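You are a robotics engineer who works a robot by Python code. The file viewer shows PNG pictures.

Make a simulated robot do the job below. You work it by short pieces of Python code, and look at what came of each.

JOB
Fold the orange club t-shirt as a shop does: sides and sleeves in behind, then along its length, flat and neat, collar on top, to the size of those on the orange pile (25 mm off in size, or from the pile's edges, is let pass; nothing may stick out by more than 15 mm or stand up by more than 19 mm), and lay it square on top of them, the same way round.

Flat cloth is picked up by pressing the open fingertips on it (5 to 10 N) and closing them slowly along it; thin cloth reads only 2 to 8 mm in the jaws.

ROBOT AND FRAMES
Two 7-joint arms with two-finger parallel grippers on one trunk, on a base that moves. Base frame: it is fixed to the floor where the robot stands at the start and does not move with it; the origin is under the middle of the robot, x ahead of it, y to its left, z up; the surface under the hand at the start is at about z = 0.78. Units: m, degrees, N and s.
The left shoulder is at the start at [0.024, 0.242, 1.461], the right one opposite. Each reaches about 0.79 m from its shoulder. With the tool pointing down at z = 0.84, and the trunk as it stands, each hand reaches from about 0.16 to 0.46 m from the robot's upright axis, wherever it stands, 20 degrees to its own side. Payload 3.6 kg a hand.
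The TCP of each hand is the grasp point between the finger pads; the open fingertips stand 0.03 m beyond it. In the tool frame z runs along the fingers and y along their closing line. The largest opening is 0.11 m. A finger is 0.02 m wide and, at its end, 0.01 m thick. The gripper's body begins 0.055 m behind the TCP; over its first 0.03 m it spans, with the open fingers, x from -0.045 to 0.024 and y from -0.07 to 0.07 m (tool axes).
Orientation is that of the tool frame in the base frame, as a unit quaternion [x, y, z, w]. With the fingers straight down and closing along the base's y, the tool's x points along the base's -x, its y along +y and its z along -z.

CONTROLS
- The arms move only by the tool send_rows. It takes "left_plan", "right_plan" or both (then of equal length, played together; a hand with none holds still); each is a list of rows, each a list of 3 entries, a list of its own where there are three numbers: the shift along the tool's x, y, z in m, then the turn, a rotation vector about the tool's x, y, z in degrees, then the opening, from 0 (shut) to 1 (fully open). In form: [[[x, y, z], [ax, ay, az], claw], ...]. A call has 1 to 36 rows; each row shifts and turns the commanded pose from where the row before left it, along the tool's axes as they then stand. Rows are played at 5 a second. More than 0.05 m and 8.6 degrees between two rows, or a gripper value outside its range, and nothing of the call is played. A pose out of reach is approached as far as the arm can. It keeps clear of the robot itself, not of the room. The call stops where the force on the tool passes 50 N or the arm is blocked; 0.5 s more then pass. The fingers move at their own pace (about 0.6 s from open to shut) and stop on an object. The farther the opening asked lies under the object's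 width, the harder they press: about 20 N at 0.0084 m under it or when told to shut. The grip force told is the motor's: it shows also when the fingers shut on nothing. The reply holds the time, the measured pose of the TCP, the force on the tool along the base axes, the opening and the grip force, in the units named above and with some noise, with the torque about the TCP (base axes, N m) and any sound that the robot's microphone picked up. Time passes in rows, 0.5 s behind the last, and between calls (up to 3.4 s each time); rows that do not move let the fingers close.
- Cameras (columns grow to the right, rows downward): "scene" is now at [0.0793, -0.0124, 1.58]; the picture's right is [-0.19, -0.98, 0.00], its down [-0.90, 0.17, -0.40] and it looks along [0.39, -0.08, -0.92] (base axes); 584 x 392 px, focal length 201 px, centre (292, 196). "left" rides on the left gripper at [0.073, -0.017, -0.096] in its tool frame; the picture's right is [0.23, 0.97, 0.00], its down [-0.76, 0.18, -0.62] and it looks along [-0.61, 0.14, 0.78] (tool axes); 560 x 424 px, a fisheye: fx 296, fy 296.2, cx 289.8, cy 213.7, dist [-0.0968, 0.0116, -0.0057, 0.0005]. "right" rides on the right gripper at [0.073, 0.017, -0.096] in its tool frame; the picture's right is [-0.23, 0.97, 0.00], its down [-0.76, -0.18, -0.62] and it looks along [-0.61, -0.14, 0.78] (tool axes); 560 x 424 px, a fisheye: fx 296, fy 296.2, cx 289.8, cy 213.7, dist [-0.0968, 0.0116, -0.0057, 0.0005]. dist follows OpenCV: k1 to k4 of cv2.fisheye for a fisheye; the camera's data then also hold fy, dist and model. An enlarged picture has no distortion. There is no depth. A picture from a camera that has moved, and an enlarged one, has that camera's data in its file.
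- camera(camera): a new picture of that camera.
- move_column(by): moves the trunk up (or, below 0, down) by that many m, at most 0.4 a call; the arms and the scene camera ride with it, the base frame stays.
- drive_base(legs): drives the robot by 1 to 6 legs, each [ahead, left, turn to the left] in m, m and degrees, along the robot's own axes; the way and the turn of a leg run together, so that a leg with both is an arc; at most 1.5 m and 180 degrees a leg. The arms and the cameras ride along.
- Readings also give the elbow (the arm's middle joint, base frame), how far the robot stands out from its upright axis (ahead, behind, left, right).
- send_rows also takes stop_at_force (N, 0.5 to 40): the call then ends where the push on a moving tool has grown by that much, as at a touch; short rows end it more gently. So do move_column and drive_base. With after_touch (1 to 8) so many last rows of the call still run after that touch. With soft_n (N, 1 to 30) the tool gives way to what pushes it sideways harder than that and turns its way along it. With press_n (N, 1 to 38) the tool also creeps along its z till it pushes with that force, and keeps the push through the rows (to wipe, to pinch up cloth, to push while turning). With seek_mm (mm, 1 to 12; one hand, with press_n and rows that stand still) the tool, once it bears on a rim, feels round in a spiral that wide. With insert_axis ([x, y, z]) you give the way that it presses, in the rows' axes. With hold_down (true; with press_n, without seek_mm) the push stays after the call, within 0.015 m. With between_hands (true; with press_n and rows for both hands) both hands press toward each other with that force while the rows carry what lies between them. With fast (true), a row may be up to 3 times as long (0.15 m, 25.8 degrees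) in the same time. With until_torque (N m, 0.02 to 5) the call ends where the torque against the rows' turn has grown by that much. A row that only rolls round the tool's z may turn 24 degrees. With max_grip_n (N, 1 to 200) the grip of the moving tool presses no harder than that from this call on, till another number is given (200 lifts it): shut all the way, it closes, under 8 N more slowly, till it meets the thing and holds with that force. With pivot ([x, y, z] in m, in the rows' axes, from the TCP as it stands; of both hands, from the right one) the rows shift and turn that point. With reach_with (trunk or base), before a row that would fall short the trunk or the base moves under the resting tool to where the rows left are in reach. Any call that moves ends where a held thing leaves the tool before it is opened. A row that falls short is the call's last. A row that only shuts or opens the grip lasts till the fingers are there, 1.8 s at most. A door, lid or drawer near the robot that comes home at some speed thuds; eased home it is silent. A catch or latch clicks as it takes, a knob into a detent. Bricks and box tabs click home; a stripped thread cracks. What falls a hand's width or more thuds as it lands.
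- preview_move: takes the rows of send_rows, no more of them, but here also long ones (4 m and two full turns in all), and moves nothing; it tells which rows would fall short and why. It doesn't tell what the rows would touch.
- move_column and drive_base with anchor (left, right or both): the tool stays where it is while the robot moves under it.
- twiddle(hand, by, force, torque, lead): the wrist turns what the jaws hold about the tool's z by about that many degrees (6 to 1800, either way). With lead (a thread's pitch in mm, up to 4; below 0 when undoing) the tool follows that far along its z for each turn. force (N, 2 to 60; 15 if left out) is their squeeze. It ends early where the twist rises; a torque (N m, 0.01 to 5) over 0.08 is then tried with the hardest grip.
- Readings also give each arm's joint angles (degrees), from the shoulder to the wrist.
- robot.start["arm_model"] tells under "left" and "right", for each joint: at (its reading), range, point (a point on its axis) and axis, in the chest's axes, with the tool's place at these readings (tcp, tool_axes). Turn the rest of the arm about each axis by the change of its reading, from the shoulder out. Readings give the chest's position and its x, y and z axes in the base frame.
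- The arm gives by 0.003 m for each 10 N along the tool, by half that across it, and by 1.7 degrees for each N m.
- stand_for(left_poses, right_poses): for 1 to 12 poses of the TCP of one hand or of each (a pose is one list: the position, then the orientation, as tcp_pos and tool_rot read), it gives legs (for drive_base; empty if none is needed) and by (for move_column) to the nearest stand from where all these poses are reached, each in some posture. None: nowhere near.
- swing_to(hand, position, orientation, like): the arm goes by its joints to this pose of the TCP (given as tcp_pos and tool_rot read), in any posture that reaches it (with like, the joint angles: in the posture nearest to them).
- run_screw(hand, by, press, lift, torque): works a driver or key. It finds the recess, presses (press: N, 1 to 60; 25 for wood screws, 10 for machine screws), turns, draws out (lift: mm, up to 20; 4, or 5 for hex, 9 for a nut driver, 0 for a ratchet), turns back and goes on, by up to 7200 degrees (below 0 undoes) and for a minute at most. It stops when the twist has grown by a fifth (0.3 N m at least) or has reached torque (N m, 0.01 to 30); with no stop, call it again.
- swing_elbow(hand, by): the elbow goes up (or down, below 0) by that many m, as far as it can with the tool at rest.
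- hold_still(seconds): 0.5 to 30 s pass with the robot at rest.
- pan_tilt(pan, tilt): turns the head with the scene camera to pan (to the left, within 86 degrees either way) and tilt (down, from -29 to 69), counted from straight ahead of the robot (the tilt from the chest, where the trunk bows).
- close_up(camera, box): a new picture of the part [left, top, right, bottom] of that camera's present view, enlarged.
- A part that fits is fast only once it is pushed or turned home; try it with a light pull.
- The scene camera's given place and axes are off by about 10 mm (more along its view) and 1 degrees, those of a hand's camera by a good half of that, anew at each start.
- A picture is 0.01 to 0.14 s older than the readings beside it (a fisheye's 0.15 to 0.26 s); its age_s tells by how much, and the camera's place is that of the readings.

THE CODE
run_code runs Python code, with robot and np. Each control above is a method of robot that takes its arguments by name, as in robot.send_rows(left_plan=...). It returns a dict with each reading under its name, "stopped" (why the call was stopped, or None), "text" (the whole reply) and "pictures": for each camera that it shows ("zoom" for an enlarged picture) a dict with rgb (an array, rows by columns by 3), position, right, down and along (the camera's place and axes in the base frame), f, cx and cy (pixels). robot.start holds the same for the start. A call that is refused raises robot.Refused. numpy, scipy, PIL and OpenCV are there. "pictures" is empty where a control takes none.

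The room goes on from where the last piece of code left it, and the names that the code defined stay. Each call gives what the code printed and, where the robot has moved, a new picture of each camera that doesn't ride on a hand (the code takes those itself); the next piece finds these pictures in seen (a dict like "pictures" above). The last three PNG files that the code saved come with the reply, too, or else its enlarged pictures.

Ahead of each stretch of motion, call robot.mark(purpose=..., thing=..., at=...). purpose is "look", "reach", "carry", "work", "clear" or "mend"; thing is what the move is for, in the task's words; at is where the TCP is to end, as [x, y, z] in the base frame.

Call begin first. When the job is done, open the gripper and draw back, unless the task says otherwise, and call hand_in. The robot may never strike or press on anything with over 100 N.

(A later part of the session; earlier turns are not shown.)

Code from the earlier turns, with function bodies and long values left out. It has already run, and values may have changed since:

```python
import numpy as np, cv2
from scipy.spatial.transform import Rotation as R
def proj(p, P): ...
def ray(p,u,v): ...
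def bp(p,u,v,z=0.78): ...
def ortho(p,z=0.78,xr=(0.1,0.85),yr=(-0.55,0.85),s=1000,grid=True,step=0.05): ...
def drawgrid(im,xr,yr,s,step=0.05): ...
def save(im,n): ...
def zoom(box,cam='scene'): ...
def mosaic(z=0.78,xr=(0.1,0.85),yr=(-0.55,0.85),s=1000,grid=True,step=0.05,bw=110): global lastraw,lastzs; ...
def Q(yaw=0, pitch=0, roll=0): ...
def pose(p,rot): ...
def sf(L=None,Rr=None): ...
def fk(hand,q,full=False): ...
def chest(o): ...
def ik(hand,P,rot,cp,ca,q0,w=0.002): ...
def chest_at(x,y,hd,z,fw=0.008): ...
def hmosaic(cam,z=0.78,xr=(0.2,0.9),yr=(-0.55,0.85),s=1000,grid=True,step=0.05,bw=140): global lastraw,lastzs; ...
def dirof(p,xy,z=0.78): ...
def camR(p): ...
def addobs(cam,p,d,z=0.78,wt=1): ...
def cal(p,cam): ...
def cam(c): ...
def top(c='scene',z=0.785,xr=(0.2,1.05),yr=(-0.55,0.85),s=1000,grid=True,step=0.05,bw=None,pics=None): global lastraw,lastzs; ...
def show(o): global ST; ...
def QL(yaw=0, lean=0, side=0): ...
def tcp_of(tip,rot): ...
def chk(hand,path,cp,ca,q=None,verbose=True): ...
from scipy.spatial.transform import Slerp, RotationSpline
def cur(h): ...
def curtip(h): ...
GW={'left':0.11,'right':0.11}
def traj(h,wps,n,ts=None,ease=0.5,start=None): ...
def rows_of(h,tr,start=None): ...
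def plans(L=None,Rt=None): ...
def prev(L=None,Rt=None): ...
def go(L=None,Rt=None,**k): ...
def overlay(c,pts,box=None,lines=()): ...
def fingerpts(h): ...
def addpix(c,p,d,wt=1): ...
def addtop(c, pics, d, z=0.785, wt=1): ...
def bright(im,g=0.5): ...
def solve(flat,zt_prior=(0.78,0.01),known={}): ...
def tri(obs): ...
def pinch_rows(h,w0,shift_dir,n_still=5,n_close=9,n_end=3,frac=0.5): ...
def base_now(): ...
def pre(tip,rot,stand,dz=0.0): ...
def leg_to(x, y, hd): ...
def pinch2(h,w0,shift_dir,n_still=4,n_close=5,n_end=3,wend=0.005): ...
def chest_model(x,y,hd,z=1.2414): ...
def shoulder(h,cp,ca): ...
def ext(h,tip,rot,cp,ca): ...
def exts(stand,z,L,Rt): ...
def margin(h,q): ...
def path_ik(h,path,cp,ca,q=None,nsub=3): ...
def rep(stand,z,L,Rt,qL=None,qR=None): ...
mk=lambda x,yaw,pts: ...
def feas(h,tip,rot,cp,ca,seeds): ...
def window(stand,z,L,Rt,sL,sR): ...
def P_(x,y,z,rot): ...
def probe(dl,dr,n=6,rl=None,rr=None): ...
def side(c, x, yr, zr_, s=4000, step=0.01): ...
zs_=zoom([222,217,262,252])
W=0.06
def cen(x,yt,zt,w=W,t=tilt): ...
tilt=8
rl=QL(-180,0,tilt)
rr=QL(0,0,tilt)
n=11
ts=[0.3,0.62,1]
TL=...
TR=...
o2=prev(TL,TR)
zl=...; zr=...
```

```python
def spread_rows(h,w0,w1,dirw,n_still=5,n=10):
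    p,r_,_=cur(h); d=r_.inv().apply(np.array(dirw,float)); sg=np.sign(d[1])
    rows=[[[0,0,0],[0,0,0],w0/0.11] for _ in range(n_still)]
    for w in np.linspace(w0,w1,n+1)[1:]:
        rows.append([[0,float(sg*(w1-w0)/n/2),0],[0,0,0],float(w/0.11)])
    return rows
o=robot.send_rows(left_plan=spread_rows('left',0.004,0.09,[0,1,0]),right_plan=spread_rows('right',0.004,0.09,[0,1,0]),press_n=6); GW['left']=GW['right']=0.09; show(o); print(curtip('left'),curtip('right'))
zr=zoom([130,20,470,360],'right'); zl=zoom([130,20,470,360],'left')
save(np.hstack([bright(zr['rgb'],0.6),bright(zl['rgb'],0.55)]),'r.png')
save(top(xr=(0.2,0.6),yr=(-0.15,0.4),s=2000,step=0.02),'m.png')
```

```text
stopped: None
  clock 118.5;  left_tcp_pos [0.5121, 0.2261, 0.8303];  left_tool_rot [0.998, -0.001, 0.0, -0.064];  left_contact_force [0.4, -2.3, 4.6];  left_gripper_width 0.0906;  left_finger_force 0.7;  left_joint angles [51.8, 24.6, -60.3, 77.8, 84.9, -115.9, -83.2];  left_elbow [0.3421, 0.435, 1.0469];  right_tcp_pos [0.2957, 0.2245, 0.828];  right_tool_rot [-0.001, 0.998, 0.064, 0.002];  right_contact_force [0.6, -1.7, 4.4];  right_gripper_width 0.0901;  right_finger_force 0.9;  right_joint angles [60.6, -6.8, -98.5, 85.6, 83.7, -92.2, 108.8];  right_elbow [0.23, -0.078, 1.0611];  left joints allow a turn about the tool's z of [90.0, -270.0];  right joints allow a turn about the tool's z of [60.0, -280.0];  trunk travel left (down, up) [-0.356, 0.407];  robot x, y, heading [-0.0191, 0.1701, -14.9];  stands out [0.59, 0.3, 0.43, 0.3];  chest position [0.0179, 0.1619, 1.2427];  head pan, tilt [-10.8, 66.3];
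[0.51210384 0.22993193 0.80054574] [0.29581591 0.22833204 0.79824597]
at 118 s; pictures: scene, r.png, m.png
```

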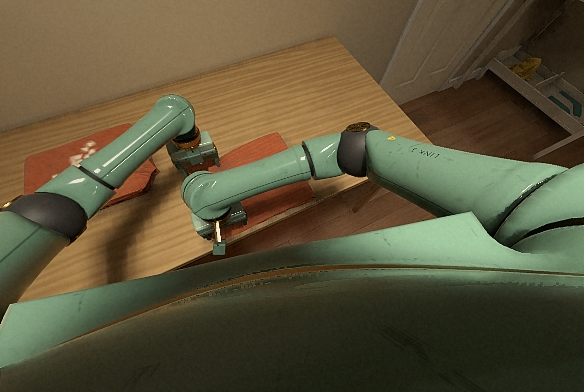

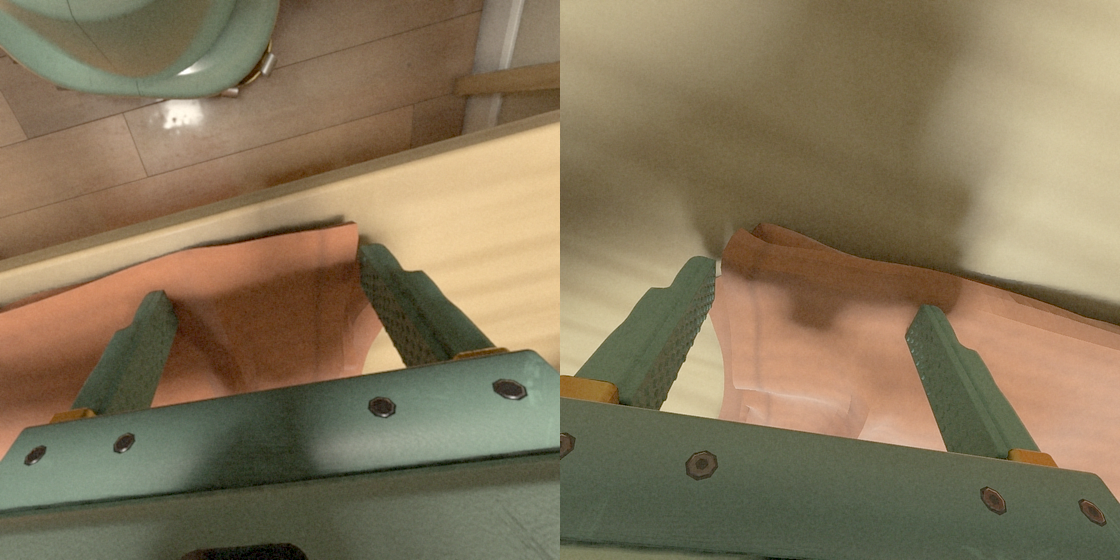

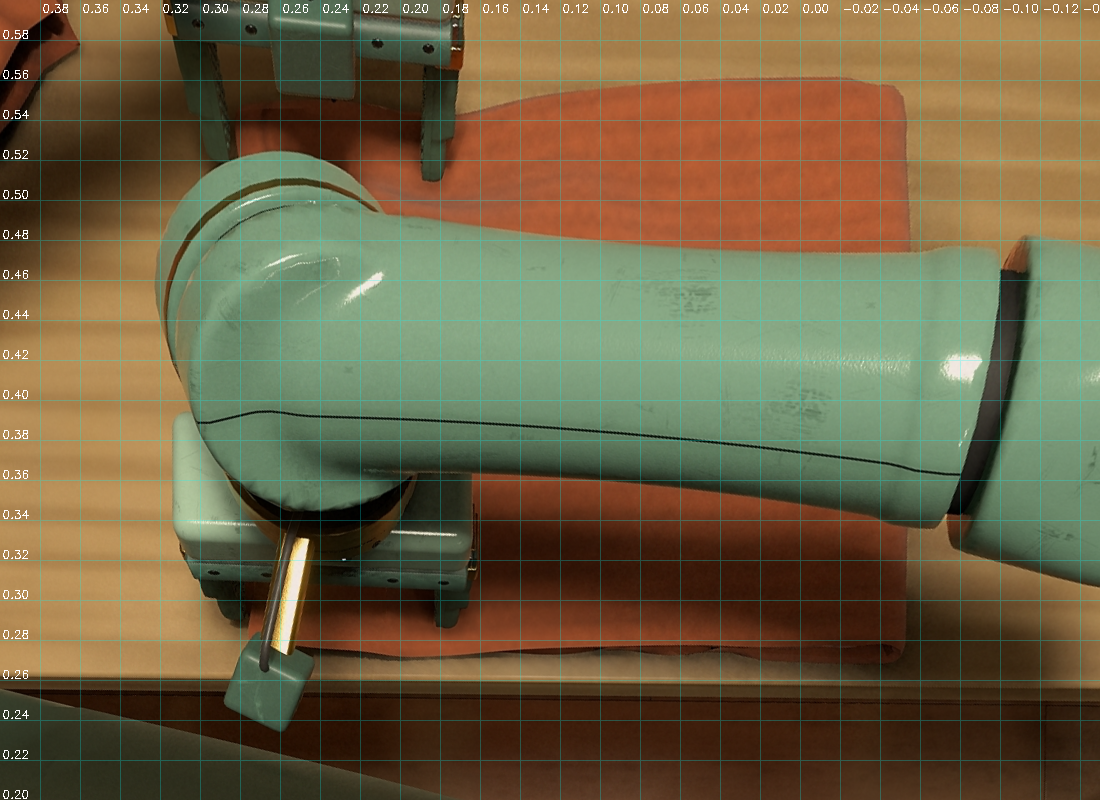

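```python
def segd(a,b,c,d):
    t=np.linspace(0,1,12)[:,None]; A=a+(b-a)*t; B=c+(d-c)*t
    return np.linalg.norm(A[:,None]-B[None],axis=-1).min()
def links(h,q,cp,ca):
    P,A,pts=fk(h,q,True); w=lambda p:cp+ca@p
    return [w(pts[1]),w(pts[3]),w(pts[5]),w(P-0.06*A[:,2])]
def evalp(stand,z,pts,lean,xf,xn,qL=None,qR=None,verbose=True):
    cp,ca=chest_model(*stand,z); qL=np.array([50,20,-50,80,80,-100,20.]) if qL is None else qL; qR=np.array([60,10,-70,60,80,-100,-50.]) if qR is None else qR
    s=''
    for y,zz,sd in pts:
        rl=QL(0,lean,sd); rr=QL(180,lean,sd)
        qL,eL,erL=ik('left',tcp_of([xn,y,zz],rl),rl,cp,ca,qL,w=0.03); qR,eR,erR=ik('right',tcp_of([xf,y,zz],rr),rr,cp,ca,qR,w=0.03)
        a=links('left',qL,cp,ca); b=links('right',qR,cp,ca)
        dm=min(segd(a[i],a[i+1],b[j],b[j+1]) for i in(1,2) for j in(0,1,2) if (i,j)!=(2,2))
        s+=' | %s e%.2f/%.2f j%3d/%3d d%.2f'%('ok' if max(eL,eR,erL*3,erR*3)<1 else 'XX',np.linalg.norm(a[2]-a[0]),np.linalg.norm(b[2]-b[0]),qL[1],qR[1],dm)
    if verbose: print(stand,z,lean,s,'elbL',np.round(a[1],2))
    return qL,qR
pts=[(0.36,1.06,0),(0.45,1.06,0),(0.57,0.94,0),(0.69,0.825,0),(0.72,0.825,8)]
for z in [1.2422,1.16]:
  for lean in [20,30,40]:
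    for stand in [(0.135,0.36,25),(0.135,0.36,35),(0.135,0.36,45),(0.135,0.40,30),(0.135,0.40,40)]:
        evalp(stand,z,pts,lean,0.743,0.563)
```

```text
(0.135, 0.36, 25) 1.2422 20  | ok e0.47/0.43 j-15/ 43 d0.16 | ok e0.43/0.47 j  0/ 27 d0.16 | ok e0.42/0.56 j 19/  3 d0.16 | XX e0.46/0.60 j 31/-20 d0.15 | XX e0.46/0.60 j 31/-20 d0.15 elbL [0.24 0.83 1.08]
(0.135, 0.36, 35) 1.2422 20  | XX e0.49/0.39 j-20/ 60 d0.17 | ok e0.47/0.43 j -9/ 44 d0.17 | ok e0.45/0.52 j  7/ 21 d0.17 | XX e0.50/0.60 j 16/-13 d0.15 | XX e0.50/0.60 j 16/-13 d0.15 elbL [0.24 0.81 1.14]
(0.135, 0.36, 45) 1.2422 20  | XX e0.47/0.35 j-20/ 78 d0.21 | ok e0.50/0.39 j-20/ 60 d0.17 | ok e0.49/0.48 j -5/ 37 d0.17 | ok e0.54/0.60 j  1/  2 d0.16 | ok e0.54/0.60 j  1/  0 d0.16 elbL [0.23 0.76 1.14]
(0.135, 0.4, 30) 1.2422 20  | XX e0.49/0.39 j-20/ 58 d0.17 | ok e0.46/0.43 j-10/ 42 d0.16 | ok e0.44/0.51 j  7/ 20 d0.16 | XX e0.48/0.60 j 20/-15 d0.15 | XX e0.48/0.60 j 19/-15 d0.15 elbL [0.27 0.85 1.14]
(0.135, 0.4, 40) 1.2422 20  | XX e0.47/0.35 j-20/ 76 d0.21 | XX e0.49/0.39 j-20/ 59 d0.17 | ok e0.48/0.47 j -4/ 36 d0.17 | ok e0.51/0.59 j  5/  4 d0.16 | ok e0.51/0.59 j  5/  4 d0.16 elbL [0.25 0.81 1.14]
(0.135, 0.36, 25) 1.2422 30  | ok e0.44/0.40 j-14/ 44 d0.15 | ok e0.40/0.45 j  0/ 28 d0.15 | ok e0.39/0.54 j 22/  5 d0.15 | XX e0.44/0.60 j 35/-20 d0.15 | XX e0.44/0.60 j 35/-20 d0.15 elbL [0.21 0.83 1.07]
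(0.135, 0.36, 35) 1.2422 30  | XX e0.47/0.35 j-20/ 61 d0.16 | ok e0.43/0.40 j -6/ 44 d0.15 | ok e0.42/0.50 j 11/ 22 d0.16 | XX e0.48/0.60 j 21/-15 d0.15 | XX e0.48/0.60 j 21/-15 d0.15 elbL [0.22 0.82 1.13]
(0.135, 0.36, 45) 1.2422 30  | XX e0.45/0.32 j-20/ 79 d0.18 | ok e0.46/0.36 j-17/ 61 d0.16 | ok e0.46/0.46 j  0/ 37 d0.16 | ok e0.52/0.59 j  7/  5 d0.16 | ok e0.52/0.59 j  7/  4 d0.16 elbL [0.2  0.79 1.13]
(0.135, 0.4, 30) 1.2422 30  | XX e0.47/0.36 j-20/ 60 d0.16 | ok e0.43/0.40 j -8/ 43 d0.15 | ok e0.41/0.49 j 11/ 21 d0.16 | XX e0.45/0.60 j 24/-17 d0.15 | XX e0.45/0.60 j 23/-17 d0.15 elbL [0.25 0.86 1.13]
(0.135, 0.4, 40) 1.2422 30  | XX e0.45/0.32 j-20/ 78 d0.18 | ok e0.46/0.36 j-18/ 60 d0.16 | ok e0.45/0.45 j  0/ 37 d0.16 | ok e0.49/0.58 j 10/  7 d0.16 | ok e0.49/0.58 j 10/  5 d0.16 elbL [0.23 0.83 1.14]
(0.135, 0.36, 25) 1.2422 40  | ok e0.42/0.37 j-20/ 45 d0.14 | ok e0.37/0.42 j -9/ 28 d0.14 | ok e0.36/0.53 j 18/  6 d0.14 | XX e0.43/0.60 j 34/-20 d0.14 | XX e0.43/0.60 j 35/-20 d0.15 elbL [0.16 0.81 1.02]
(0.135, 0.36, 35) 1.2422 40  | ok e0.44/0.33 j-20/ 61 d0.14 | ok e0.40/0.38 j -5/ 44 d0.14 | ok e0.40/0.49 j 15/ 21 d0.14 | XX e0.46/0.60 j 26/-17 d0.14 | XX e0.46/0.60 j 26/-17 d0.14 elbL [0.18 0.83 1.09]
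(0.135, 0.36, 45) 1.2422 40  | XX e0.44/0.29 j-20/ 79 d0.15 | ok e0.43/0.34 j-14/ 60 d0.14 | ok e0.44/0.45 j  3/ 37 d0.14 | ok e0.50/0.58 j 11/  5 d0.14 | ok e0.50/0.59 j 11/  3 d0.14 elbL [0.18 0.8  1.12]
(0.135, 0.4, 30) 1.2422 40  | XX e0.45/0.33 j-20/ 60 d0.14 | ok e0.40/0.38 j -6/ 43 d0.14 | ok e0.39/0.48 j 13/ 21 d0.14 | XX e0.44/0.60 j 26/-19 d0.14 | XX e0.44/0.60 j 27/-19 d0.14 elbL [0.24 0.87 1.13]
(0.135, 0.4, 40) 1.2422 40  | XX e0.44/0.29 j-20/ 79 d0.15 | ok e0.43/0.33 j-16/ 59 d0.14 | ok e0.42/0.44 j  2/ 36 d0.14 | ok e0.47/0.57 j 14/  6 d0.14 | ok e0.48/0.58 j 14/  4 d0.14 elbL [0.21 0.84 1.12]
(0.135, 0.36, 25) 1.16 20  | ok e0.47/0.42 j-15/ 45 d0.16 | ok e0.43/0.46 j  0/ 29 d0.16 | ok e0.38/0.53 j 21/  8 d0.16 | XX e0.41/0.60 j 36/-20 d0.15 | XX e0.41/0.60 j 37/-20 d0.15 elbL [0.26 0.87 1.05]
(0.135, 0.36, 35) 1.16 20  | XX e0.49/0.38 j-20/ 62 d0.17 | ok e0.46/0.42 j -9/ 46 d0.17 | ok e0.43/0.49 j  7/ 26 d0.17 | ok e0.45/0.59 j 20/ -5 d0.16 | ok e0.45/0.60 j 19/ -6 d0.16 elbL [0.26 0.84 1.13]
(0.135, 0.36, 45) 1.16 20  | XX e0.47/0.34 j-20/ 79 d0.20 | ok e0.50/0.38 j-20/ 62 d0.17 | ok e0.47/0.44 j -5/ 42 d0.17 | ok e0.49/0.55 j  5/ 17 d0.17 | ok e0.49/0.55 j  4/ 16 d0.17 elbL [0.24 0.81 1.14]
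(0.135, 0.4, 30) 1.16 20  | XX e0.49/0.38 j-20/ 60 d0.17 | ok e0.46/0.42 j-10/ 45 d0.17 | ok e0.41/0.48 j  7/ 25 d0.17 | ok e0.42/0.58 j 22/ -3 d0.16 | ok e0.42/0.59 j 21/ -4 d0.16 elbL [0.3  0.88 1.14]
(0.135, 0.4, 40) 1.16 20  | XX e0.47/0.35 j-20/ 78 d0.20 | XX e0.49/0.38 j-20/ 61 d0.17 | ok e0.45/0.44 j -5/ 40 d0.17 | ok e0.47/0.54 j  8/ 16 d0.17 | ok e0.47/0.54 j  7/ 15 d0.17 elbL [0.27 0.85 1.14]
(0.135, 0.36, 25) 1.16 30  | ok e0.44/0.38 j-13/ 47 d0.15 | ok e0.39/0.43 j  1/ 30 d0.15 | ok e0.35/0.51 j 24/ 10 d0.15 | XX e0.38/0.60 j 41/-20 d0.15 | XX e0.38/0.60 j 41/-20 d0.15 elbL [0.23 0.88 1.05]
(0.135, 0.36, 35) 1.16 30  | XX e0.46/0.34 j-20/ 63 d0.16 | ok e0.43/0.39 j -7/ 46 d0.16 | ok e0.39/0.47 j 10/ 26 d0.16 | ok e0.42/0.58 j 24/ -2 d0.15 | ok e0.42/0.58 j 24/ -3 d0.16 elbL [0.24 0.86 1.13]
(0.135, 0.36, 45) 1.16 30  | XX e0.45/0.31 j-20/ 80 d0.18 | ok e0.46/0.35 j-17/ 62 d0.16 | ok e0.43/0.42 j -2/ 41 d0.16 | ok e0.46/0.54 j  8/ 17 d0.16 | ok e0.47/0.54 j  8/ 16 d0.16 elbL [0.23 0.82 1.14]
(0.135, 0.4, 30) 1.16 30  | XX e0.46/0.34 j-20/ 62 d0.16 | ok e0.43/0.39 j -8/ 45 d0.15 | ok e0.38/0.46 j  9/ 25 d0.16 | ok e0.40/0.57 j 25/ -1 d0.15 | ok e0.40/0.57 j 25/ -2 d0.16 elbL [0.28 0.89 1.14]
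(0.135, 0.4, 40) 1.16 30  | XX e0.45/0.31 j-20/ 79 d0.18 | ok e0.46/0.35 j-18/ 61 d0.16 | ok e0.42/0.41 j -3/ 40 d0.16 | ok e0.44/0.53 j 10/ 16 d0.16 | ok e0.44/0.53 j  9/ 16 d0.16 elbL [0.26 0.86 1.16]
(0.135, 0.36, 25) 1.16 40  | ok e0.41/0.35 j-13/ 47 d0.14 | ok e0.36/0.41 j  2/ 31 d0.14 | ok e0.32/0.49 j 26/ 10 d0.14 | XX e0.36/0.60 j 45/-20 d0.14 | XX e0.36/0.60 j 46/-20 d0.14 elbL [0.21 0.89 1.04]
(0.135, 0.36, 35) 1.16 40  | ok e0.44/0.31 j-20/ 64 d0.14 | ok e0.40/0.36 j -5/ 46 d0.14 | ok e0.36/0.45 j 14/ 25 d0.14 | ok e0.40/0.57 j 28/ -2 d0.14 | ok e0.40/0.58 j 29/ -4 d0.14 elbL [0.22 0.87 1.1 ]
(0.135, 0.36, 45) 1.16 40  | XX e0.43/0.27 j-20/ 81 d0.15 | ok e0.43/0.32 j-14/ 62 d0.14 | ok e0.40/0.40 j  0/ 41 d0.14 | ok e0.44/0.53 j 12/ 16 d0.14 | ok e0.45/0.53 j 12/ 15 d0.14 elbL [0.21 0.84 1.13]
(0.135, 0.4, 30) 1.16 40  | XX e0.44/0.31 j-20/ 63 d0.14 | ok e0.40/0.36 j -7/ 46 d0.14 | ok e0.35/0.44 j 11/ 25 d0.14 | ok e0.38/0.56 j 28/ -1 d0.14 | ok e0.38/0.56 j 28/ -2 d0.14 elbL [0.27 0.9  1.13]
(0.135, 0.4, 40) 1.16 40  | XX e0.43/0.27 j-20/ 81 d0.15 | ok e0.43/0.32 j-17/ 62 d0.14 | ok e0.39/0.39 j -1/ 40 d0.14 | ok e0.42/0.52 j 13/ 16 d0.14 | ok e0.42/0.52 j 12/ 15 d0.14 elbL [0.25 0.87 1.15]
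at 118 s; pictures: none, as the robot has not moved
```

```python
def topx(c,z,xr,yr,s,boxes,step=0.1):
    pics=[cam(c)]+[zoom(b,c) for b in boxes]
    return top(c,z=z,xr=xr,yr=yr,s=s,step=step,pics=pics)
a=bright(topx('right',0.0,(-0.5,0.4),(-0.3,1.0),800,[[0,0,560,424],[280,0,560,200],[380,0,560,150],[100,0,380,100],[440,0,560,100]]),0.5); save(a,'a.png')
save(bright(zoom([300,0,560,200],'right')['rgb'],0.5),'b.png')
pts=[(0.45,1.14,-15),(0.45,1.06,-15),(0.57,0.94,-5),(0.69,0.825,0),(0.72,0.825,8)]
for z in [1.20,1.16]:
  for lean in [0,10,20]:
    for stand in [(0.135,0.35,45),(0.135,0.35,50),(0.135,0.35,55)]:
        evalp(stand,z,pts,lean,0.743,0.563)
```

```text
(0.135, 0.35, 45) 1.2 0  | XX e0.56/0.50 j-20/ 43 d0.19 | XX e0.55/0.48 j-20/ 47 d0.18 | ok e0.55/0.53 j-15/ 33 d0.17 | XX e0.58/0.60 j-12/  0 d0.14 | XX e0.58/0.60 j-13/  0 d0.14 elbL [0.29 0.71 1.13]
(0.135, 0.35, 50) 1.2 0  | XX e0.55/0.48 j-20/ 50 d0.21 | XX e0.54/0.46 j-20/ 54 d0.21 | XX e0.56/0.51 j-20/ 41 d0.18 | XX e0.59/0.60 j-20/  9 d0.16 | XX e0.59/0.60 j-20/  9 d0.16 elbL [0.27 0.67 1.11]
(0.135, 0.35, 55) 1.2 0  | XX e0.54/0.47 j-20/ 56 d0.24 | XX e0.52/0.45 j-20/ 61 d0.24 | XX e0.55/0.49 j-20/ 48 d0.21 | XX e0.59/0.58 j-20/ 24 d0.20 | XX e0.59/0.58 j-20/ 24 d0.20 elbL [0.24 0.68 1.1 ]
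(0.135, 0.35, 45) 1.2 10  | ok e0.54/0.47 j-20/ 47 d0.17 | ok e0.52/0.45 j-18/ 50 d0.17 | ok e0.51/0.50 j -7/ 36 d0.18 | ok e0.55/0.60 j -1/  3 d0.16 | ok e0.55/0.60 j -1/  3 d0.16 elbL [0.25 0.75 1.09]
(0.135, 0.35, 50) 1.2 10  | XX e0.54/0.45 j-20/ 55 d0.19 | XX e0.53/0.43 j-20/ 59 d0.19 | ok e0.53/0.48 j-15/ 45 d0.18 | ok e0.57/0.58 j-11/ 18 d0.17 | ok e0.57/0.58 j-12/ 18 d0.17 elbL [0.25 0.72 1.14]
(0.135, 0.35, 55) 1.2 10  | XX e0.53/0.44 j-20/ 63 d0.21 | XX e0.52/0.41 j-20/ 67 d0.21 | XX e0.55/0.46 j-20/ 53 d0.18 | ok e0.59/0.56 j-20/ 29 d0.17 | ok e0.59/0.56 j-20/ 29 d0.17 elbL [0.24 0.68 1.11]
(0.135, 0.35, 45) 1.2 20  | ok e0.50/0.44 j-17/ 49 d0.17 | ok e0.48/0.42 j-15/ 51 d0.17 | ok e0.48/0.48 j -2/ 36 d0.17 | ok e0.52/0.58 j  5/  9 d0.17 | ok e0.52/0.58 j  5/  8 d0.17 elbL [0.21 0.77 1.06]
(0.135, 0.35, 50) 1.2 20  | ok e0.52/0.42 j-20/ 56 d0.17 | ok e0.50/0.40 j-19/ 60 d0.17 | ok e0.50/0.46 j -8/ 45 d0.17 | ok e0.54/0.56 j -1/ 20 d0.17 | ok e0.54/0.56 j -1/ 19 d0.17 elbL [0.21 0.76 1.09]
(0.135, 0.35, 55) 1.2 20  | XX e0.52/0.40 j-20/ 64 d0.18 | XX e0.50/0.38 j-20/ 68 d0.18 | ok e0.51/0.44 j-15/ 53 d0.17 | ok e0.56/0.54 j-11/ 29 d0.17 | ok e0.56/0.54 j-12/ 29 d0.17 elbL [0.22 0.73 1.14]
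(0.135, 0.35, 45) 1.16 0  | XX e0.56/0.49 j-20/ 42 d0.18 | XX e0.55/0.48 j-20/ 44 d0.18 | ok e0.54/0.52 j-14/ 33 d0.17 | ok e0.56/0.60 j -8/  3 d0.15 | ok e0.56/0.60 j -9/  3 d0.15 elbL [0.29 0.74 1.13]
(0.135, 0.35, 50) 1.16 0  | XX e0.55/0.47 j-20/ 46 d0.21 | XX e0.54/0.46 j-20/ 50 d0.21 | XX e0.56/0.50 j-20/ 39 d0.18 | ok e0.58/0.58 j-18/ 17 d0.16 | ok e0.58/0.58 j-18/ 18 d0.16 elbL [0.28 0.7  1.1 ]
(0.135, 0.35, 55) 1.16 0  | XX e0.54/0.46 j-20/ 54 d0.23 | XX e0.52/0.44 j-20/ 58 d0.24 | XX e0.55/0.48 j-20/ 48 d0.21 | XX e0.58/0.56 j-20/ 28 d0.19 | XX e0.58/0.56 j-20/ 28 d0.19 elbL [0.25 0.7  1.09]
(0.135, 0.35, 45) 1.16 10  | ok e0.54/0.47 j-20/ 45 d0.17 | ok e0.52/0.45 j-18/ 50 d0.17 | ok e0.50/0.49 j -6/ 38 d0.18 | ok e0.53/0.58 j  1/ 12 d0.17 | ok e0.53/0.58 j  1/ 12 d0.17 elbL [0.25 0.78 1.08]
(0.135, 0.35, 50) 1.16 10  | XX e0.54/0.46 j-20/ 52 d0.19 | XX e0.53/0.43 j-20/ 58 d0.18 | ok e0.52/0.47 j-14/ 46 d0.18 | ok e0.55/0.56 j -9/ 23 d0.17 | ok e0.55/0.56 j-10/ 23 d0.17 elbL [0.26 0.75 1.14]
(0.135, 0.35, 55) 1.16 10  | XX e0.53/0.44 j-20/ 58 d0.21 | XX e0.52/0.41 j-20/ 64 d0.21 | ok e0.54/0.45 j-20/ 52 d0.18 | ok e0.57/0.54 j-16/ 31 d0.18 | ok e0.57/0.54 j-16/ 32 d0.18 elbL [0.24 0.72 1.1 ]
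(0.135, 0.35, 45) 1.16 20  | ok e0.51/0.44 j-18/ 47 d0.17 | ok e0.48/0.42 j-16/ 51 d0.17 | ok e0.47/0.46 j -2/ 38 d0.17 | ok e0.49/0.56 j  7/ 14 d0.17 | ok e0.50/0.56 j  7/ 14 d0.17 elbL [0.22 0.79 1.04]
(0.135, 0.35, 50) 1.16 20  | ok e0.52/0.43 j-20/ 54 d0.17 | ok e0.50/0.40 j-19/ 59 d0.17 | ok e0.49/0.44 j -7/ 46 d0.17 | ok e0.52/0.54 j  0/ 24 d0.17 | ok e0.52/0.54 j  0/ 24 d0.17 elbL [0.22 0.78 1.08]
(0.135, 0.35, 55) 1.16 20  | XX e0.52/0.41 j-20/ 61 d0.18 | XX e0.50/0.38 j-20/ 67 d0.18 | ok e0.50/0.42 j-15/ 54 d0.17 | ok e0.54/0.52 j-10/ 32 d0.17 | ok e0.54/0.52 j-11/ 32 d0.17 elbL [0.23 0.75 1.14]
at 118 s; pictures: a.png, b.png
```

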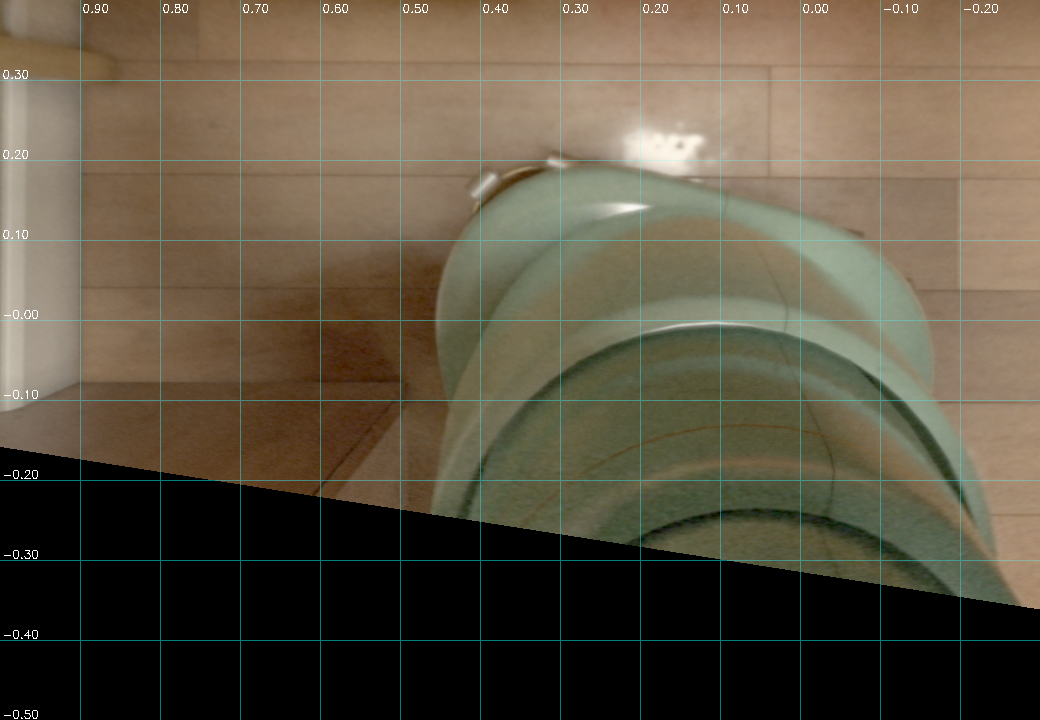

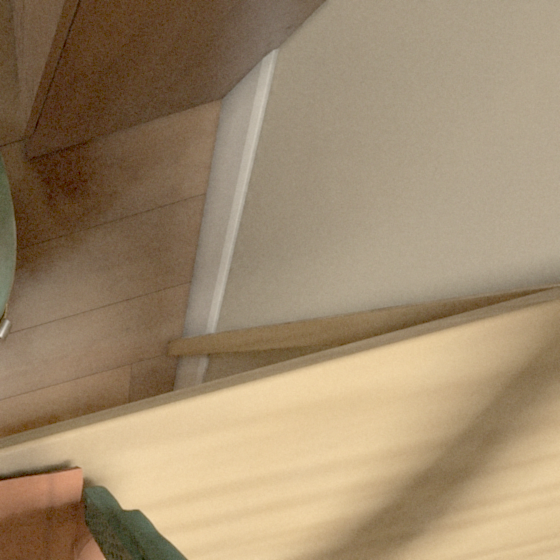

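```python
pts=[(0.45,1.14,-15),(0.45,1.06,-10),(0.57,0.94,0),(0.688,0.828,10),(0.725,0.828,22)]
for z in [1.16,1.12]:
  for lean in [10,20,30]:
    for stand in [(0.145,0.31,42),(0.145,0.31,47),(0.145,0.31,52)]:
        evalp(stand,z,pts,lean,0.733,0.556)
print()
pts=[(-0.04,0.79,0),(-0.04,0.97,-5),(-0.04,1.14,-15)]
for lean in [20]:
    for stand in [(-0.103,-0.18,47),(-0.103,-0.22,47),(-0.05,-0.18,47),(-0.05,-0.22,47)]:
        evalp(stand,1.14,pts,lean,0.485,0.308)
```

```text
(0.145, 0.31, 42) 1.16 10  | ok e0.51/0.50 j-10/ 34 d0.17 | ok e0.49/0.46 j -9/ 42 d0.17 | ok e0.47/0.50 j  2/ 29 d0.17 | ok e0.50/0.58 j  9/  7 d0.17 | ok e0.50/0.58 j  8/  9 d0.17 elbL [0.26 0.76 1.07]
(0.145, 0.31, 47) 1.16 10  | ok e0.53/0.48 j-17/ 42 d0.17 | ok e0.51/0.44 j-16/ 50 d0.17 | ok e0.49/0.48 j -5/ 37 d0.17 | ok e0.52/0.56 j  1/ 18 d0.17 | ok e0.52/0.56 j  0/ 19 d0.17 elbL [0.25 0.74 1.07]
(0.145, 0.31, 52) 1.16 10  | ok e0.55/0.46 j-20/ 48 d0.17 | ok e0.53/0.42 j-20/ 57 d0.17 | ok e0.51/0.46 j-11/ 45 d0.17 | ok e0.54/0.54 j -8/ 27 d0.17 | ok e0.54/0.54 j -9/ 29 d0.17 elbL [0.25 0.71 1.13]
(0.145, 0.31, 42) 1.16 20  | ok e0.47/0.47 j -6/ 36 d0.16 | ok e0.45/0.43 j -6/ 42 d0.17 | ok e0.44/0.48 j  7/ 29 d0.17 | ok e0.47/0.56 j 15/  9 d0.17 | ok e0.47/0.56 j 15/  9 d0.17 elbL [0.22 0.78 1.05]
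(0.145, 0.31, 47) 1.16 20  | ok e0.49/0.45 j-12/ 43 d0.16 | ok e0.47/0.41 j-12/ 50 d0.17 | ok e0.46/0.46 j  0/ 37 d0.17 | ok e0.49/0.54 j  8/ 19 d0.17 | ok e0.49/0.54 j  7/ 19 d0.17 elbL [0.22 0.76 1.05]
(0.145, 0.31, 52) 1.16 20  | ok e0.51/0.43 j-19/ 50 d0.17 | ok e0.49/0.39 j-18/ 58 d0.17 | ok e0.48/0.44 j -6/ 45 d0.17 | ok e0.51/0.52 j  0/ 27 d0.17 | ok e0.51/0.52 j  0/ 28 d0.17 elbL [0.21 0.74 1.05]
(0.145, 0.31, 42) 1.16 30  | ok e0.44/0.44 j -3/ 36 d0.15 | ok e0.42/0.40 j -3/ 42 d0.15 | ok e0.40/0.46 j 11/ 28 d0.15 | ok e0.44/0.55 j 21/  8 d0.15 | ok e0.44/0.55 j 20/  8 d0.15 elbL [0.19 0.79 1.03]
(0.145, 0.31, 47) 1.16 30  | ok e0.46/0.42 j-10/ 43 d0.15 | ok e0.43/0.38 j -9/ 50 d0.15 | ok e0.42/0.44 j  4/ 36 d0.15 | ok e0.46/0.53 j 13/ 17 d0.15 | ok e0.46/0.53 j 13/ 17 d0.15 elbL [0.18 0.77 1.03]
(0.145, 0.31, 52) 1.16 30  | ok e0.47/0.40 j-16/ 50 d0.15 | ok e0.45/0.36 j-15/ 57 d0.15 | ok e0.44/0.42 j -1/ 43 d0.15 | ok e0.48/0.51 j  6/ 25 d0.15 | ok e0.48/0.51 j  6/ 25 d0.15 elbL [0.17 0.75 1.03]
(0.145, 0.31, 42) 1.12 10  | XX e0.52/0.49 j-10/ 31 d0.16 | ok e0.49/0.46 j-10/ 38 d0.17 | ok e0.47/0.49 j  2/ 27 d0.17 | ok e0.48/0.56 j 10/ 10 d0.17 | ok e0.48/0.56 j 10/ 12 d0.17 elbL [0.26 0.78 1.05]
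(0.145, 0.31, 47) 1.12 10  | XX e0.54/0.48 j-18/ 36 d0.16 | ok e0.51/0.44 j-17/ 43 d0.17 | ok e0.49/0.47 j -5/ 34 d0.17 | ok e0.50/0.54 j  3/ 18 d0.17 | ok e0.50/0.54 j  2/ 20 d0.17 elbL [0.25 0.76 1.05]
(0.145, 0.31, 52) 1.12 10  | XX e0.56/0.46 j-20/ 39 d0.16 | ok e0.53/0.42 j-20/ 48 d0.17 | ok e0.51/0.45 j-12/ 39 d0.17 | ok e0.52/0.52 j -8/ 25 d0.17 | ok e0.52/0.52 j-11/ 27 d0.17 elbL [0.26 0.72 1.15]
(0.145, 0.31, 42) 1.12 20  | ok e0.48/0.47 j -6/ 34 d0.16 | ok e0.46/0.43 j -6/ 42 d0.17 | ok e0.43/0.47 j  7/ 30 d0.17 | ok e0.45/0.54 j 16/ 12 d0.17 | ok e0.45/0.54 j 16/ 13 d0.17 elbL [0.23 0.8  1.04]
(0.145, 0.31, 47) 1.12 20  | ok e0.50/0.46 j-13/ 41 d0.16 | ok e0.48/0.41 j-12/ 49 d0.17 | ok e0.45/0.45 j  0/ 38 d0.17 | ok e0.47/0.52 j  9/ 21 d0.17 | ok e0.47/0.52 j  9/ 22 d0.17 elbL [0.22 0.78 1.03]
(0.145, 0.31, 52) 1.12 20  | ok e0.52/0.44 j-20/ 47 d0.16 | ok e0.49/0.39 j-19/ 56 d0.17 | ok e0.47/0.43 j -6/ 46 d0.17 | ok e0.49/0.50 j  1/ 30 d0.17 | ok e0.49/0.50 j  1/ 31 d0.17 elbL [0.21 0.76 1.03]
(0.145, 0.31, 42) 1.12 30  | ok e0.45/0.44 j -4/ 35 d0.15 | ok e0.42/0.40 j -3/ 42 d0.15 | ok e0.39/0.45 j 11/ 29 d0.15 | ok e0.42/0.53 j 22/ 11 d0.15 | ok e0.42/0.53 j 22/ 11 d0.15 elbL [0.2  0.81 1.02]
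(0.145, 0.31, 47) 1.12 30  | ok e0.46/0.42 j-10/ 42 d0.15 | ok e0.44/0.38 j-10/ 49 d0.15 | ok e0.41/0.43 j  4/ 36 d0.15 | ok e0.44/0.51 j 15/ 20 d0.15 | ok e0.44/0.51 j 15/ 20 d0.15 elbL [0.19 0.79 1.01]
(0.145, 0.31, 52) 1.12 30  | ok e0.48/0.41 j-17/ 48 d0.15 | ok e0.46/0.36 j-16/ 56 d0.15 | ok e0.44/0.41 j -2/ 44 d0.15 | ok e0.46/0.49 j  7/ 27 d0.15 | ok e0.46/0.49 j  7/ 28 d0.15 elbL [0.18 0.77 1.01]

(-0.103, -0.18, 47) 1.14 20  | ok e0.48/0.39 j-18/ 55 d0.17 | ok e0.46/0.38 j-19/ 56 d0.17 | ok e0.50/0.45 j-20/ 44 d0.16 elbL [0.07 0.17 1.16]
(-0.103, -0.22, 47) 1.14 20  | ok e0.48/0.42 j-14/ 48 d0.17 | ok e0.46/0.41 j-13/ 49 d0.17 | ok e0.50/0.48 j-14/ 37 d0.16 elbL [0.06 0.16 1.16]
(-0.05, -0.18, 47) 1.14 20  | ok e0.43/0.36 j-13/ 54 d0.17 | ok e0.41/0.34 j-12/ 55 d0.17 | ok e0.45/0.42 j-13/ 40 d0.17 elbL [0.11 0.2  1.16]
(-0.05, -0.22, 47) 1.14 20  | ok e0.43/0.38 j -8/ 47 d0.17 | ok e0.40/0.37 j -6/ 47 d0.17 | ok e0.45/0.45 j -7/ 34 d0.17 elbL [0.09 0.19 1.16]
at 118 s; pictures: none, as the robot has not moved
```

```python
STA=(-0.075,-0.205,46); LEAN=16
RLc=QL(0,LEAN,8); RRc=QL(180,LEAN,8)
tl,rl=pre([0.308,-0.04,0.845],RLc,STA,0.08); tr_,rr=pre([0.498,-0.04,0.845],RRc,STA,0.08); print(tl,tr_)
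l0=cur('left')[1]; r0=cur('right')[1]; tl0=curtip('left'); tr0=curtip('right')
def mid(a,b,f): return Slerp([0,1],R.concatenate([a,b]))(f)
n=22
TL=traj('left',[(tl0+[0,0,0.04],l0,0.085),([0.48,0.13,0.905],mid(l0,rl,0.42),0.05),(tl,rl,0.036)],n,ts=[0.15,0.52,1],ease=0.3)
TR=traj('right',[(tr0+[0,0,0.04],r0,0.085),([0.325,-0.01,0.905],mid(r0,rr,0.42),0.05),(tr_,rr,0.036)],n,ts=[0.15,0.52,1],ease=0.3)
o2=prev(TL,TR)
```

```text
[np.float64(0.3113388675030486), np.float64(-0.0843094236527073), 0.9249999999999999] [np.float64(0.4037425897835118), np.float64(-0.2503261460294457), 0.9249999999999999]
left_plan 22 max step 0.0285 8.41
right_plan 22 max step 0.0491 8.39
every row is in reach
at 118 s; pictures: scene
```

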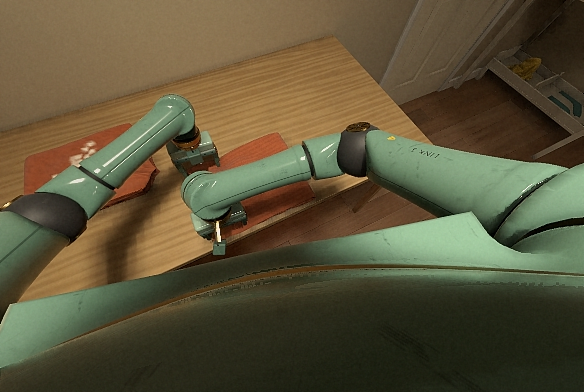

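```python
robot.mark(purpose='reach',thing='folded end of the orange t-shirt',at=[0.49,-0.04,0.82])
TLa,TRa=TL,TR
o=go(TLa[:7],TRa[:7])
save(np.hstack([bright(cam('right')['rgb'],0.7),bright(cam('left')['rgb'],0.6)]),'r.png')
a=top('right',xr=(0.24,0.57),yr=(0.08,0.36),s=2400,step=0.02,z=0.80)
b=top('left',xr=(0.24,0.57),yr=(0.08,0.36),s=2400,step=0.02,z=0.80)
save(bright(np.hstack([a,b]),0.6),'t.png')
```

```text
left_plan 7 max step 0.0146 6.73
right_plan 7 max step 0.0299 6.72
stopped: None
  clock 120.5;  left_tcp_pos [0.5085, 0.212, 0.895];  left_tool_rot [0.989, 0.144, -0.003, -0.038];  left_contact_force [-0.4, -0.4, -0.4];  left_gripper_width 0.0736;  left_finger_force 0.1;  left_joint angles [57.4, 27.1, -60.3, 85.8, 97.9, -124.4, -57.0];  left_elbow [0.3592, 0.4441, 1.072];  right_tcp_pos [0.3007, 0.1795, 0.8942];  right_tool_rot [-0.144, 0.989, 0.039, 0.001];  right_contact_force [-0.4, 0.0, 0.3];  right_gripper_width 0.0732;  right_finger_force 0.0;  right_joint angles [70.5, -0.4, -96.0, 98.4, 96.2, -101.2, 100.1];  right_elbow [0.2522, -0.1201, 1.1049];  left joints allow a turn about the tool's z of [110.0, -230.0];  right joints allow a turn about the tool's z of [70.0, -270.0];  trunk travel left (down, up) [-0.356, 0.407];  robot x, y, heading [-0.0191, 0.1702, -14.9];  stands out [0.58, 0.3, 0.44, 0.3];  chest position [0.0185, 0.1625, 1.2427];  head pan, tilt [-10.8, 66.3];
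tips [0.508  0.2142 0.8651] [0.3004 0.1818 0.8643]
at 121 s; pictures: scene, r.png, t.png
```

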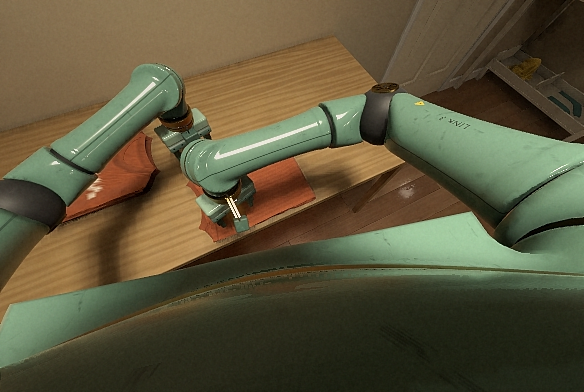

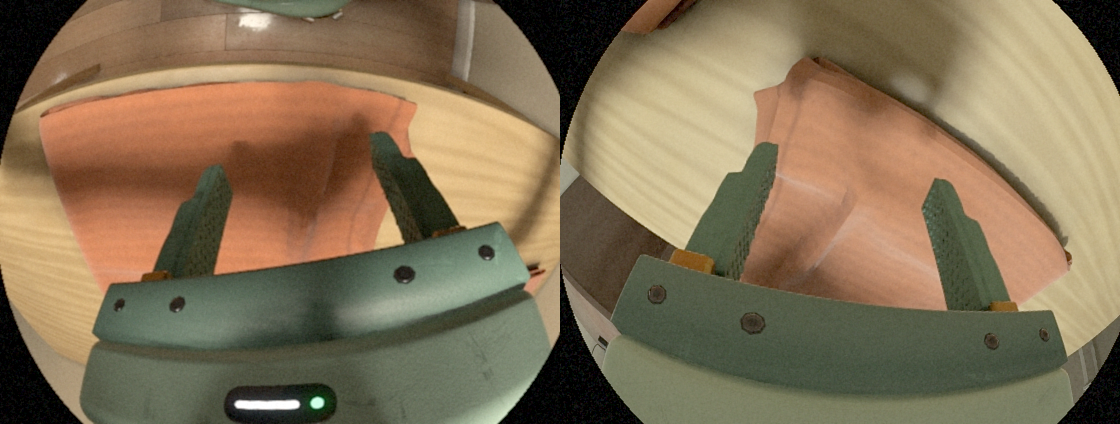

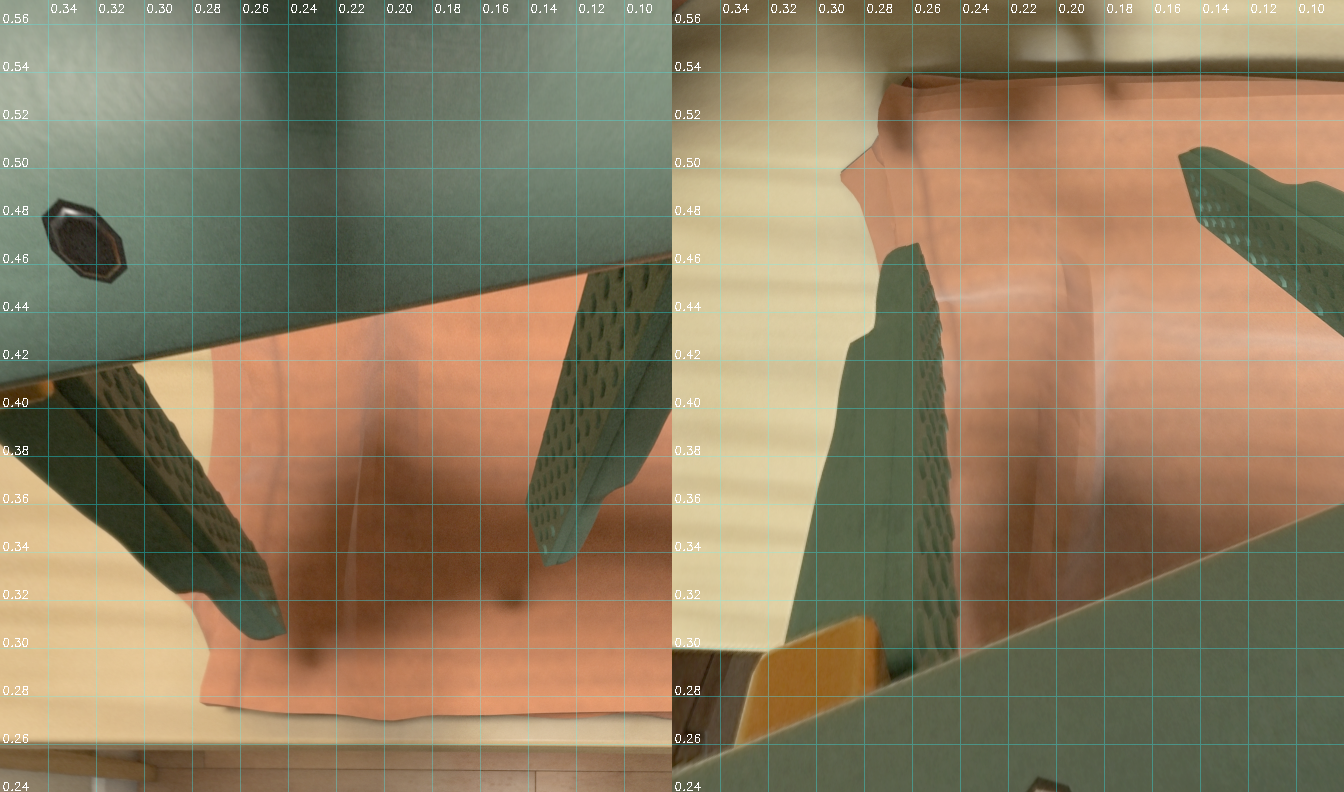

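```python
o=go(TLa[7:],TRa[7:])
save(top(xr=(0.2,0.88),yr=(-0.15,0.85),s=1400,z=0.80),'m.png'); S4=lastzs
```

```text
left_plan 15 max step 0.0285 8.41
right_plan 15 max step 0.0491 8.39
stopped: None
  clock 125.0;  left_tcp_pos [0.3035, -0.0795, 0.9542];  left_tool_rot [0.508, 0.847, -0.01, 0.156];  left_contact_force [0.0, 0.7, -2.0];  left_gripper_width 0.0355;  left_finger_force 0.1;  left_joint angles [61.2, -12.8, -78.5, 87.4, 79.3, -123.0, 83.9];  left_elbow [0.315, 0.231, 1.076];  right_tcp_pos [0.3962, -0.2453, 0.9549];  right_tool_rot [0.846, -0.511, 0.154, 0.011];  right_contact_force [-0.1, -0.3, 0.7];  right_gripper_width 0.0362;  right_finger_force 0.1;  right_joint angles [70.4, 53.5, -76.0, 104.9, 86.8, -97.8, -51.5];  right_elbow [0.0959, -0.3521, 1.1579];  left joints allow a turn about the tool's z of [250.0, -90.0];  right joints allow a turn about the tool's z of [220.0, -120.0];  trunk travel left (down, up) [-0.356, 0.407];  robot x, y, heading [-0.0191, 0.1702, -14.9];  stands out [0.55, 0.3, 0.3, 0.55];  chest position [0.0183, 0.1618, 1.2427];  head pan, tilt [-10.8, 66.3];
tips [ 0.3111 -0.0848  0.9257] [ 0.4037 -0.2506  0.9263]
at 125 s; pictures: scene, m.png
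```

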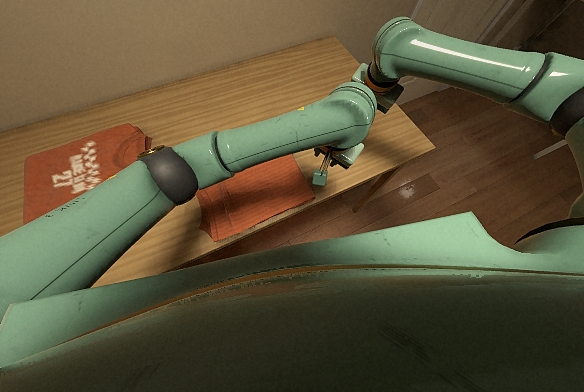

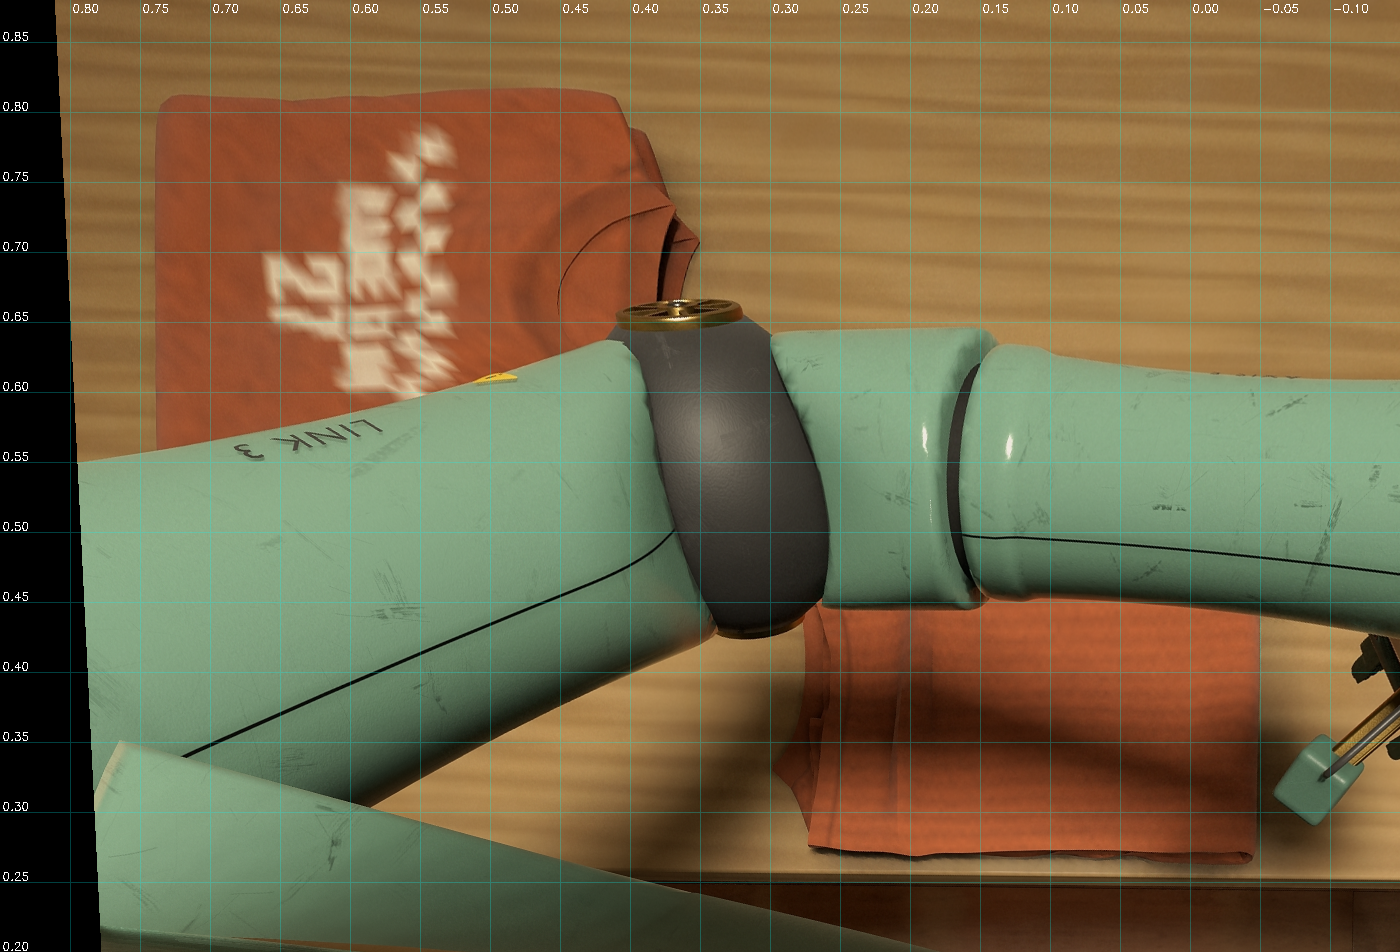

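```python
lg=leg_to(*STA); print(lg)
o=robot.drive_base(legs=[lg]); show(o)
if o['stopped'] is None:
    o=robot.move_column(by=-0.08); show(o); print(np.round(o['chest axes'],3))
print(curtip('left'),curtip('right'))
save(top(xr=(0.2,0.88),yr=(-0.15,0.85),s=1400,z=0.80),'m.png'); S5=lastzs
a=top('left',xr=(0.24,0.58),yr=(-0.11,0.06),s=2600,step=0.02,z=0.797)
b=top('right',xr=(0.24,0.58),yr=(-0.11,0.06),s=2600,step=0.02,z=0.797)
save(bright(np.hstack([a,b]),0.6),'t.png')
save(np.hstack([bright(cam('right')['rgb'],0.7),bright(cam('left')['rgb'],0.6)]),'r.png')
```

```text
[-0.1619540298426811, -0.3633449350871516, 60.9]
stopped: None
  clock 128.2;  left_tcp_pos [0.2988, -0.0285, 0.9541];  left_tool_rot [0.004, 0.988, 0.072, 0.139];  left_contact_force [-0.4, 0.8, -1.6];  left_gripper_width 0.0355;  left_finger_force 0.0;  left_joint angles [61.2, -12.8, -78.5, 87.4, 79.3, -123.0, 83.9];  left_elbow [0.031, 0.129, 1.076];  right_tcp_pos [0.4887, -0.026, 0.9549];  right_tool_rot [0.988, -0.006, 0.137, -0.069];  right_contact_force [0.4, 0.2, 0.4];  right_gripper_width 0.0362;  right_finger_force 0.2;  right_joint angles [70.4, 53.5, -76.0, 104.9, 86.9, -97.8, -51.5];  right_elbow [0.4401, -0.3401, 1.1578];  trunk travel left (down, up) [-0.356, 0.407];  robot x, y, heading [-0.0752, -0.1944, 46.2];  stands out [0.55, 0.32, 0.3, 0.55];  chest position [-0.0494, -0.1648, 1.2428];  head pan, tilt [-10.8, 66.3];
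stopped: None
  clock 129.7;  left_tcp_pos [0.2981, -0.029, 0.8749];  left_tool_rot [0.005, 0.988, 0.071, 0.14];  left_contact_force [-1.0, 0.6, -1.6];  left_gripper_width 0.0355;  left_finger_force 0.1;  left_joint angles [73.1, -12.0, -87.6, 91.3, 85.2, -116.8, 91.2];  left_elbow [0.058, 0.1639, 1.0279];  right_tcp_pos [0.4885, -0.0264, 0.8757];  right_tool_rot [0.988, -0.008, 0.138, -0.07];  right_contact_force [0.0, 0.1, 0.4];  right_gripper_width 0.0362;  right_finger_force 0.1;  right_joint angles [67.9, 55.6, -69.5, 110.9, 86.3, -102.2, -48.3];  right_elbow [0.45, -0.3409, 1.0652];  trunk travel left (down, up) [-0.276, 0.487];  robot x, y, heading [-0.0754, -0.1941, 46.2];  stands out [0.54, 0.32, 0.3, 0.56];  chest position [-0.0335, -0.1472, 1.1639];  head pan, tilt [-10.8, 66.3];
[[ 0.682  0.712 -0.169]
 [-0.722  0.692  0.   ]
 [ 0.117  0.122  0.986]]
[ 0.30641377 -0.02483649  0.84637726] [ 0.49671299 -0.02231726  0.84713642]
at 130 s; pictures: scene, m.png, t.png, r.png
```

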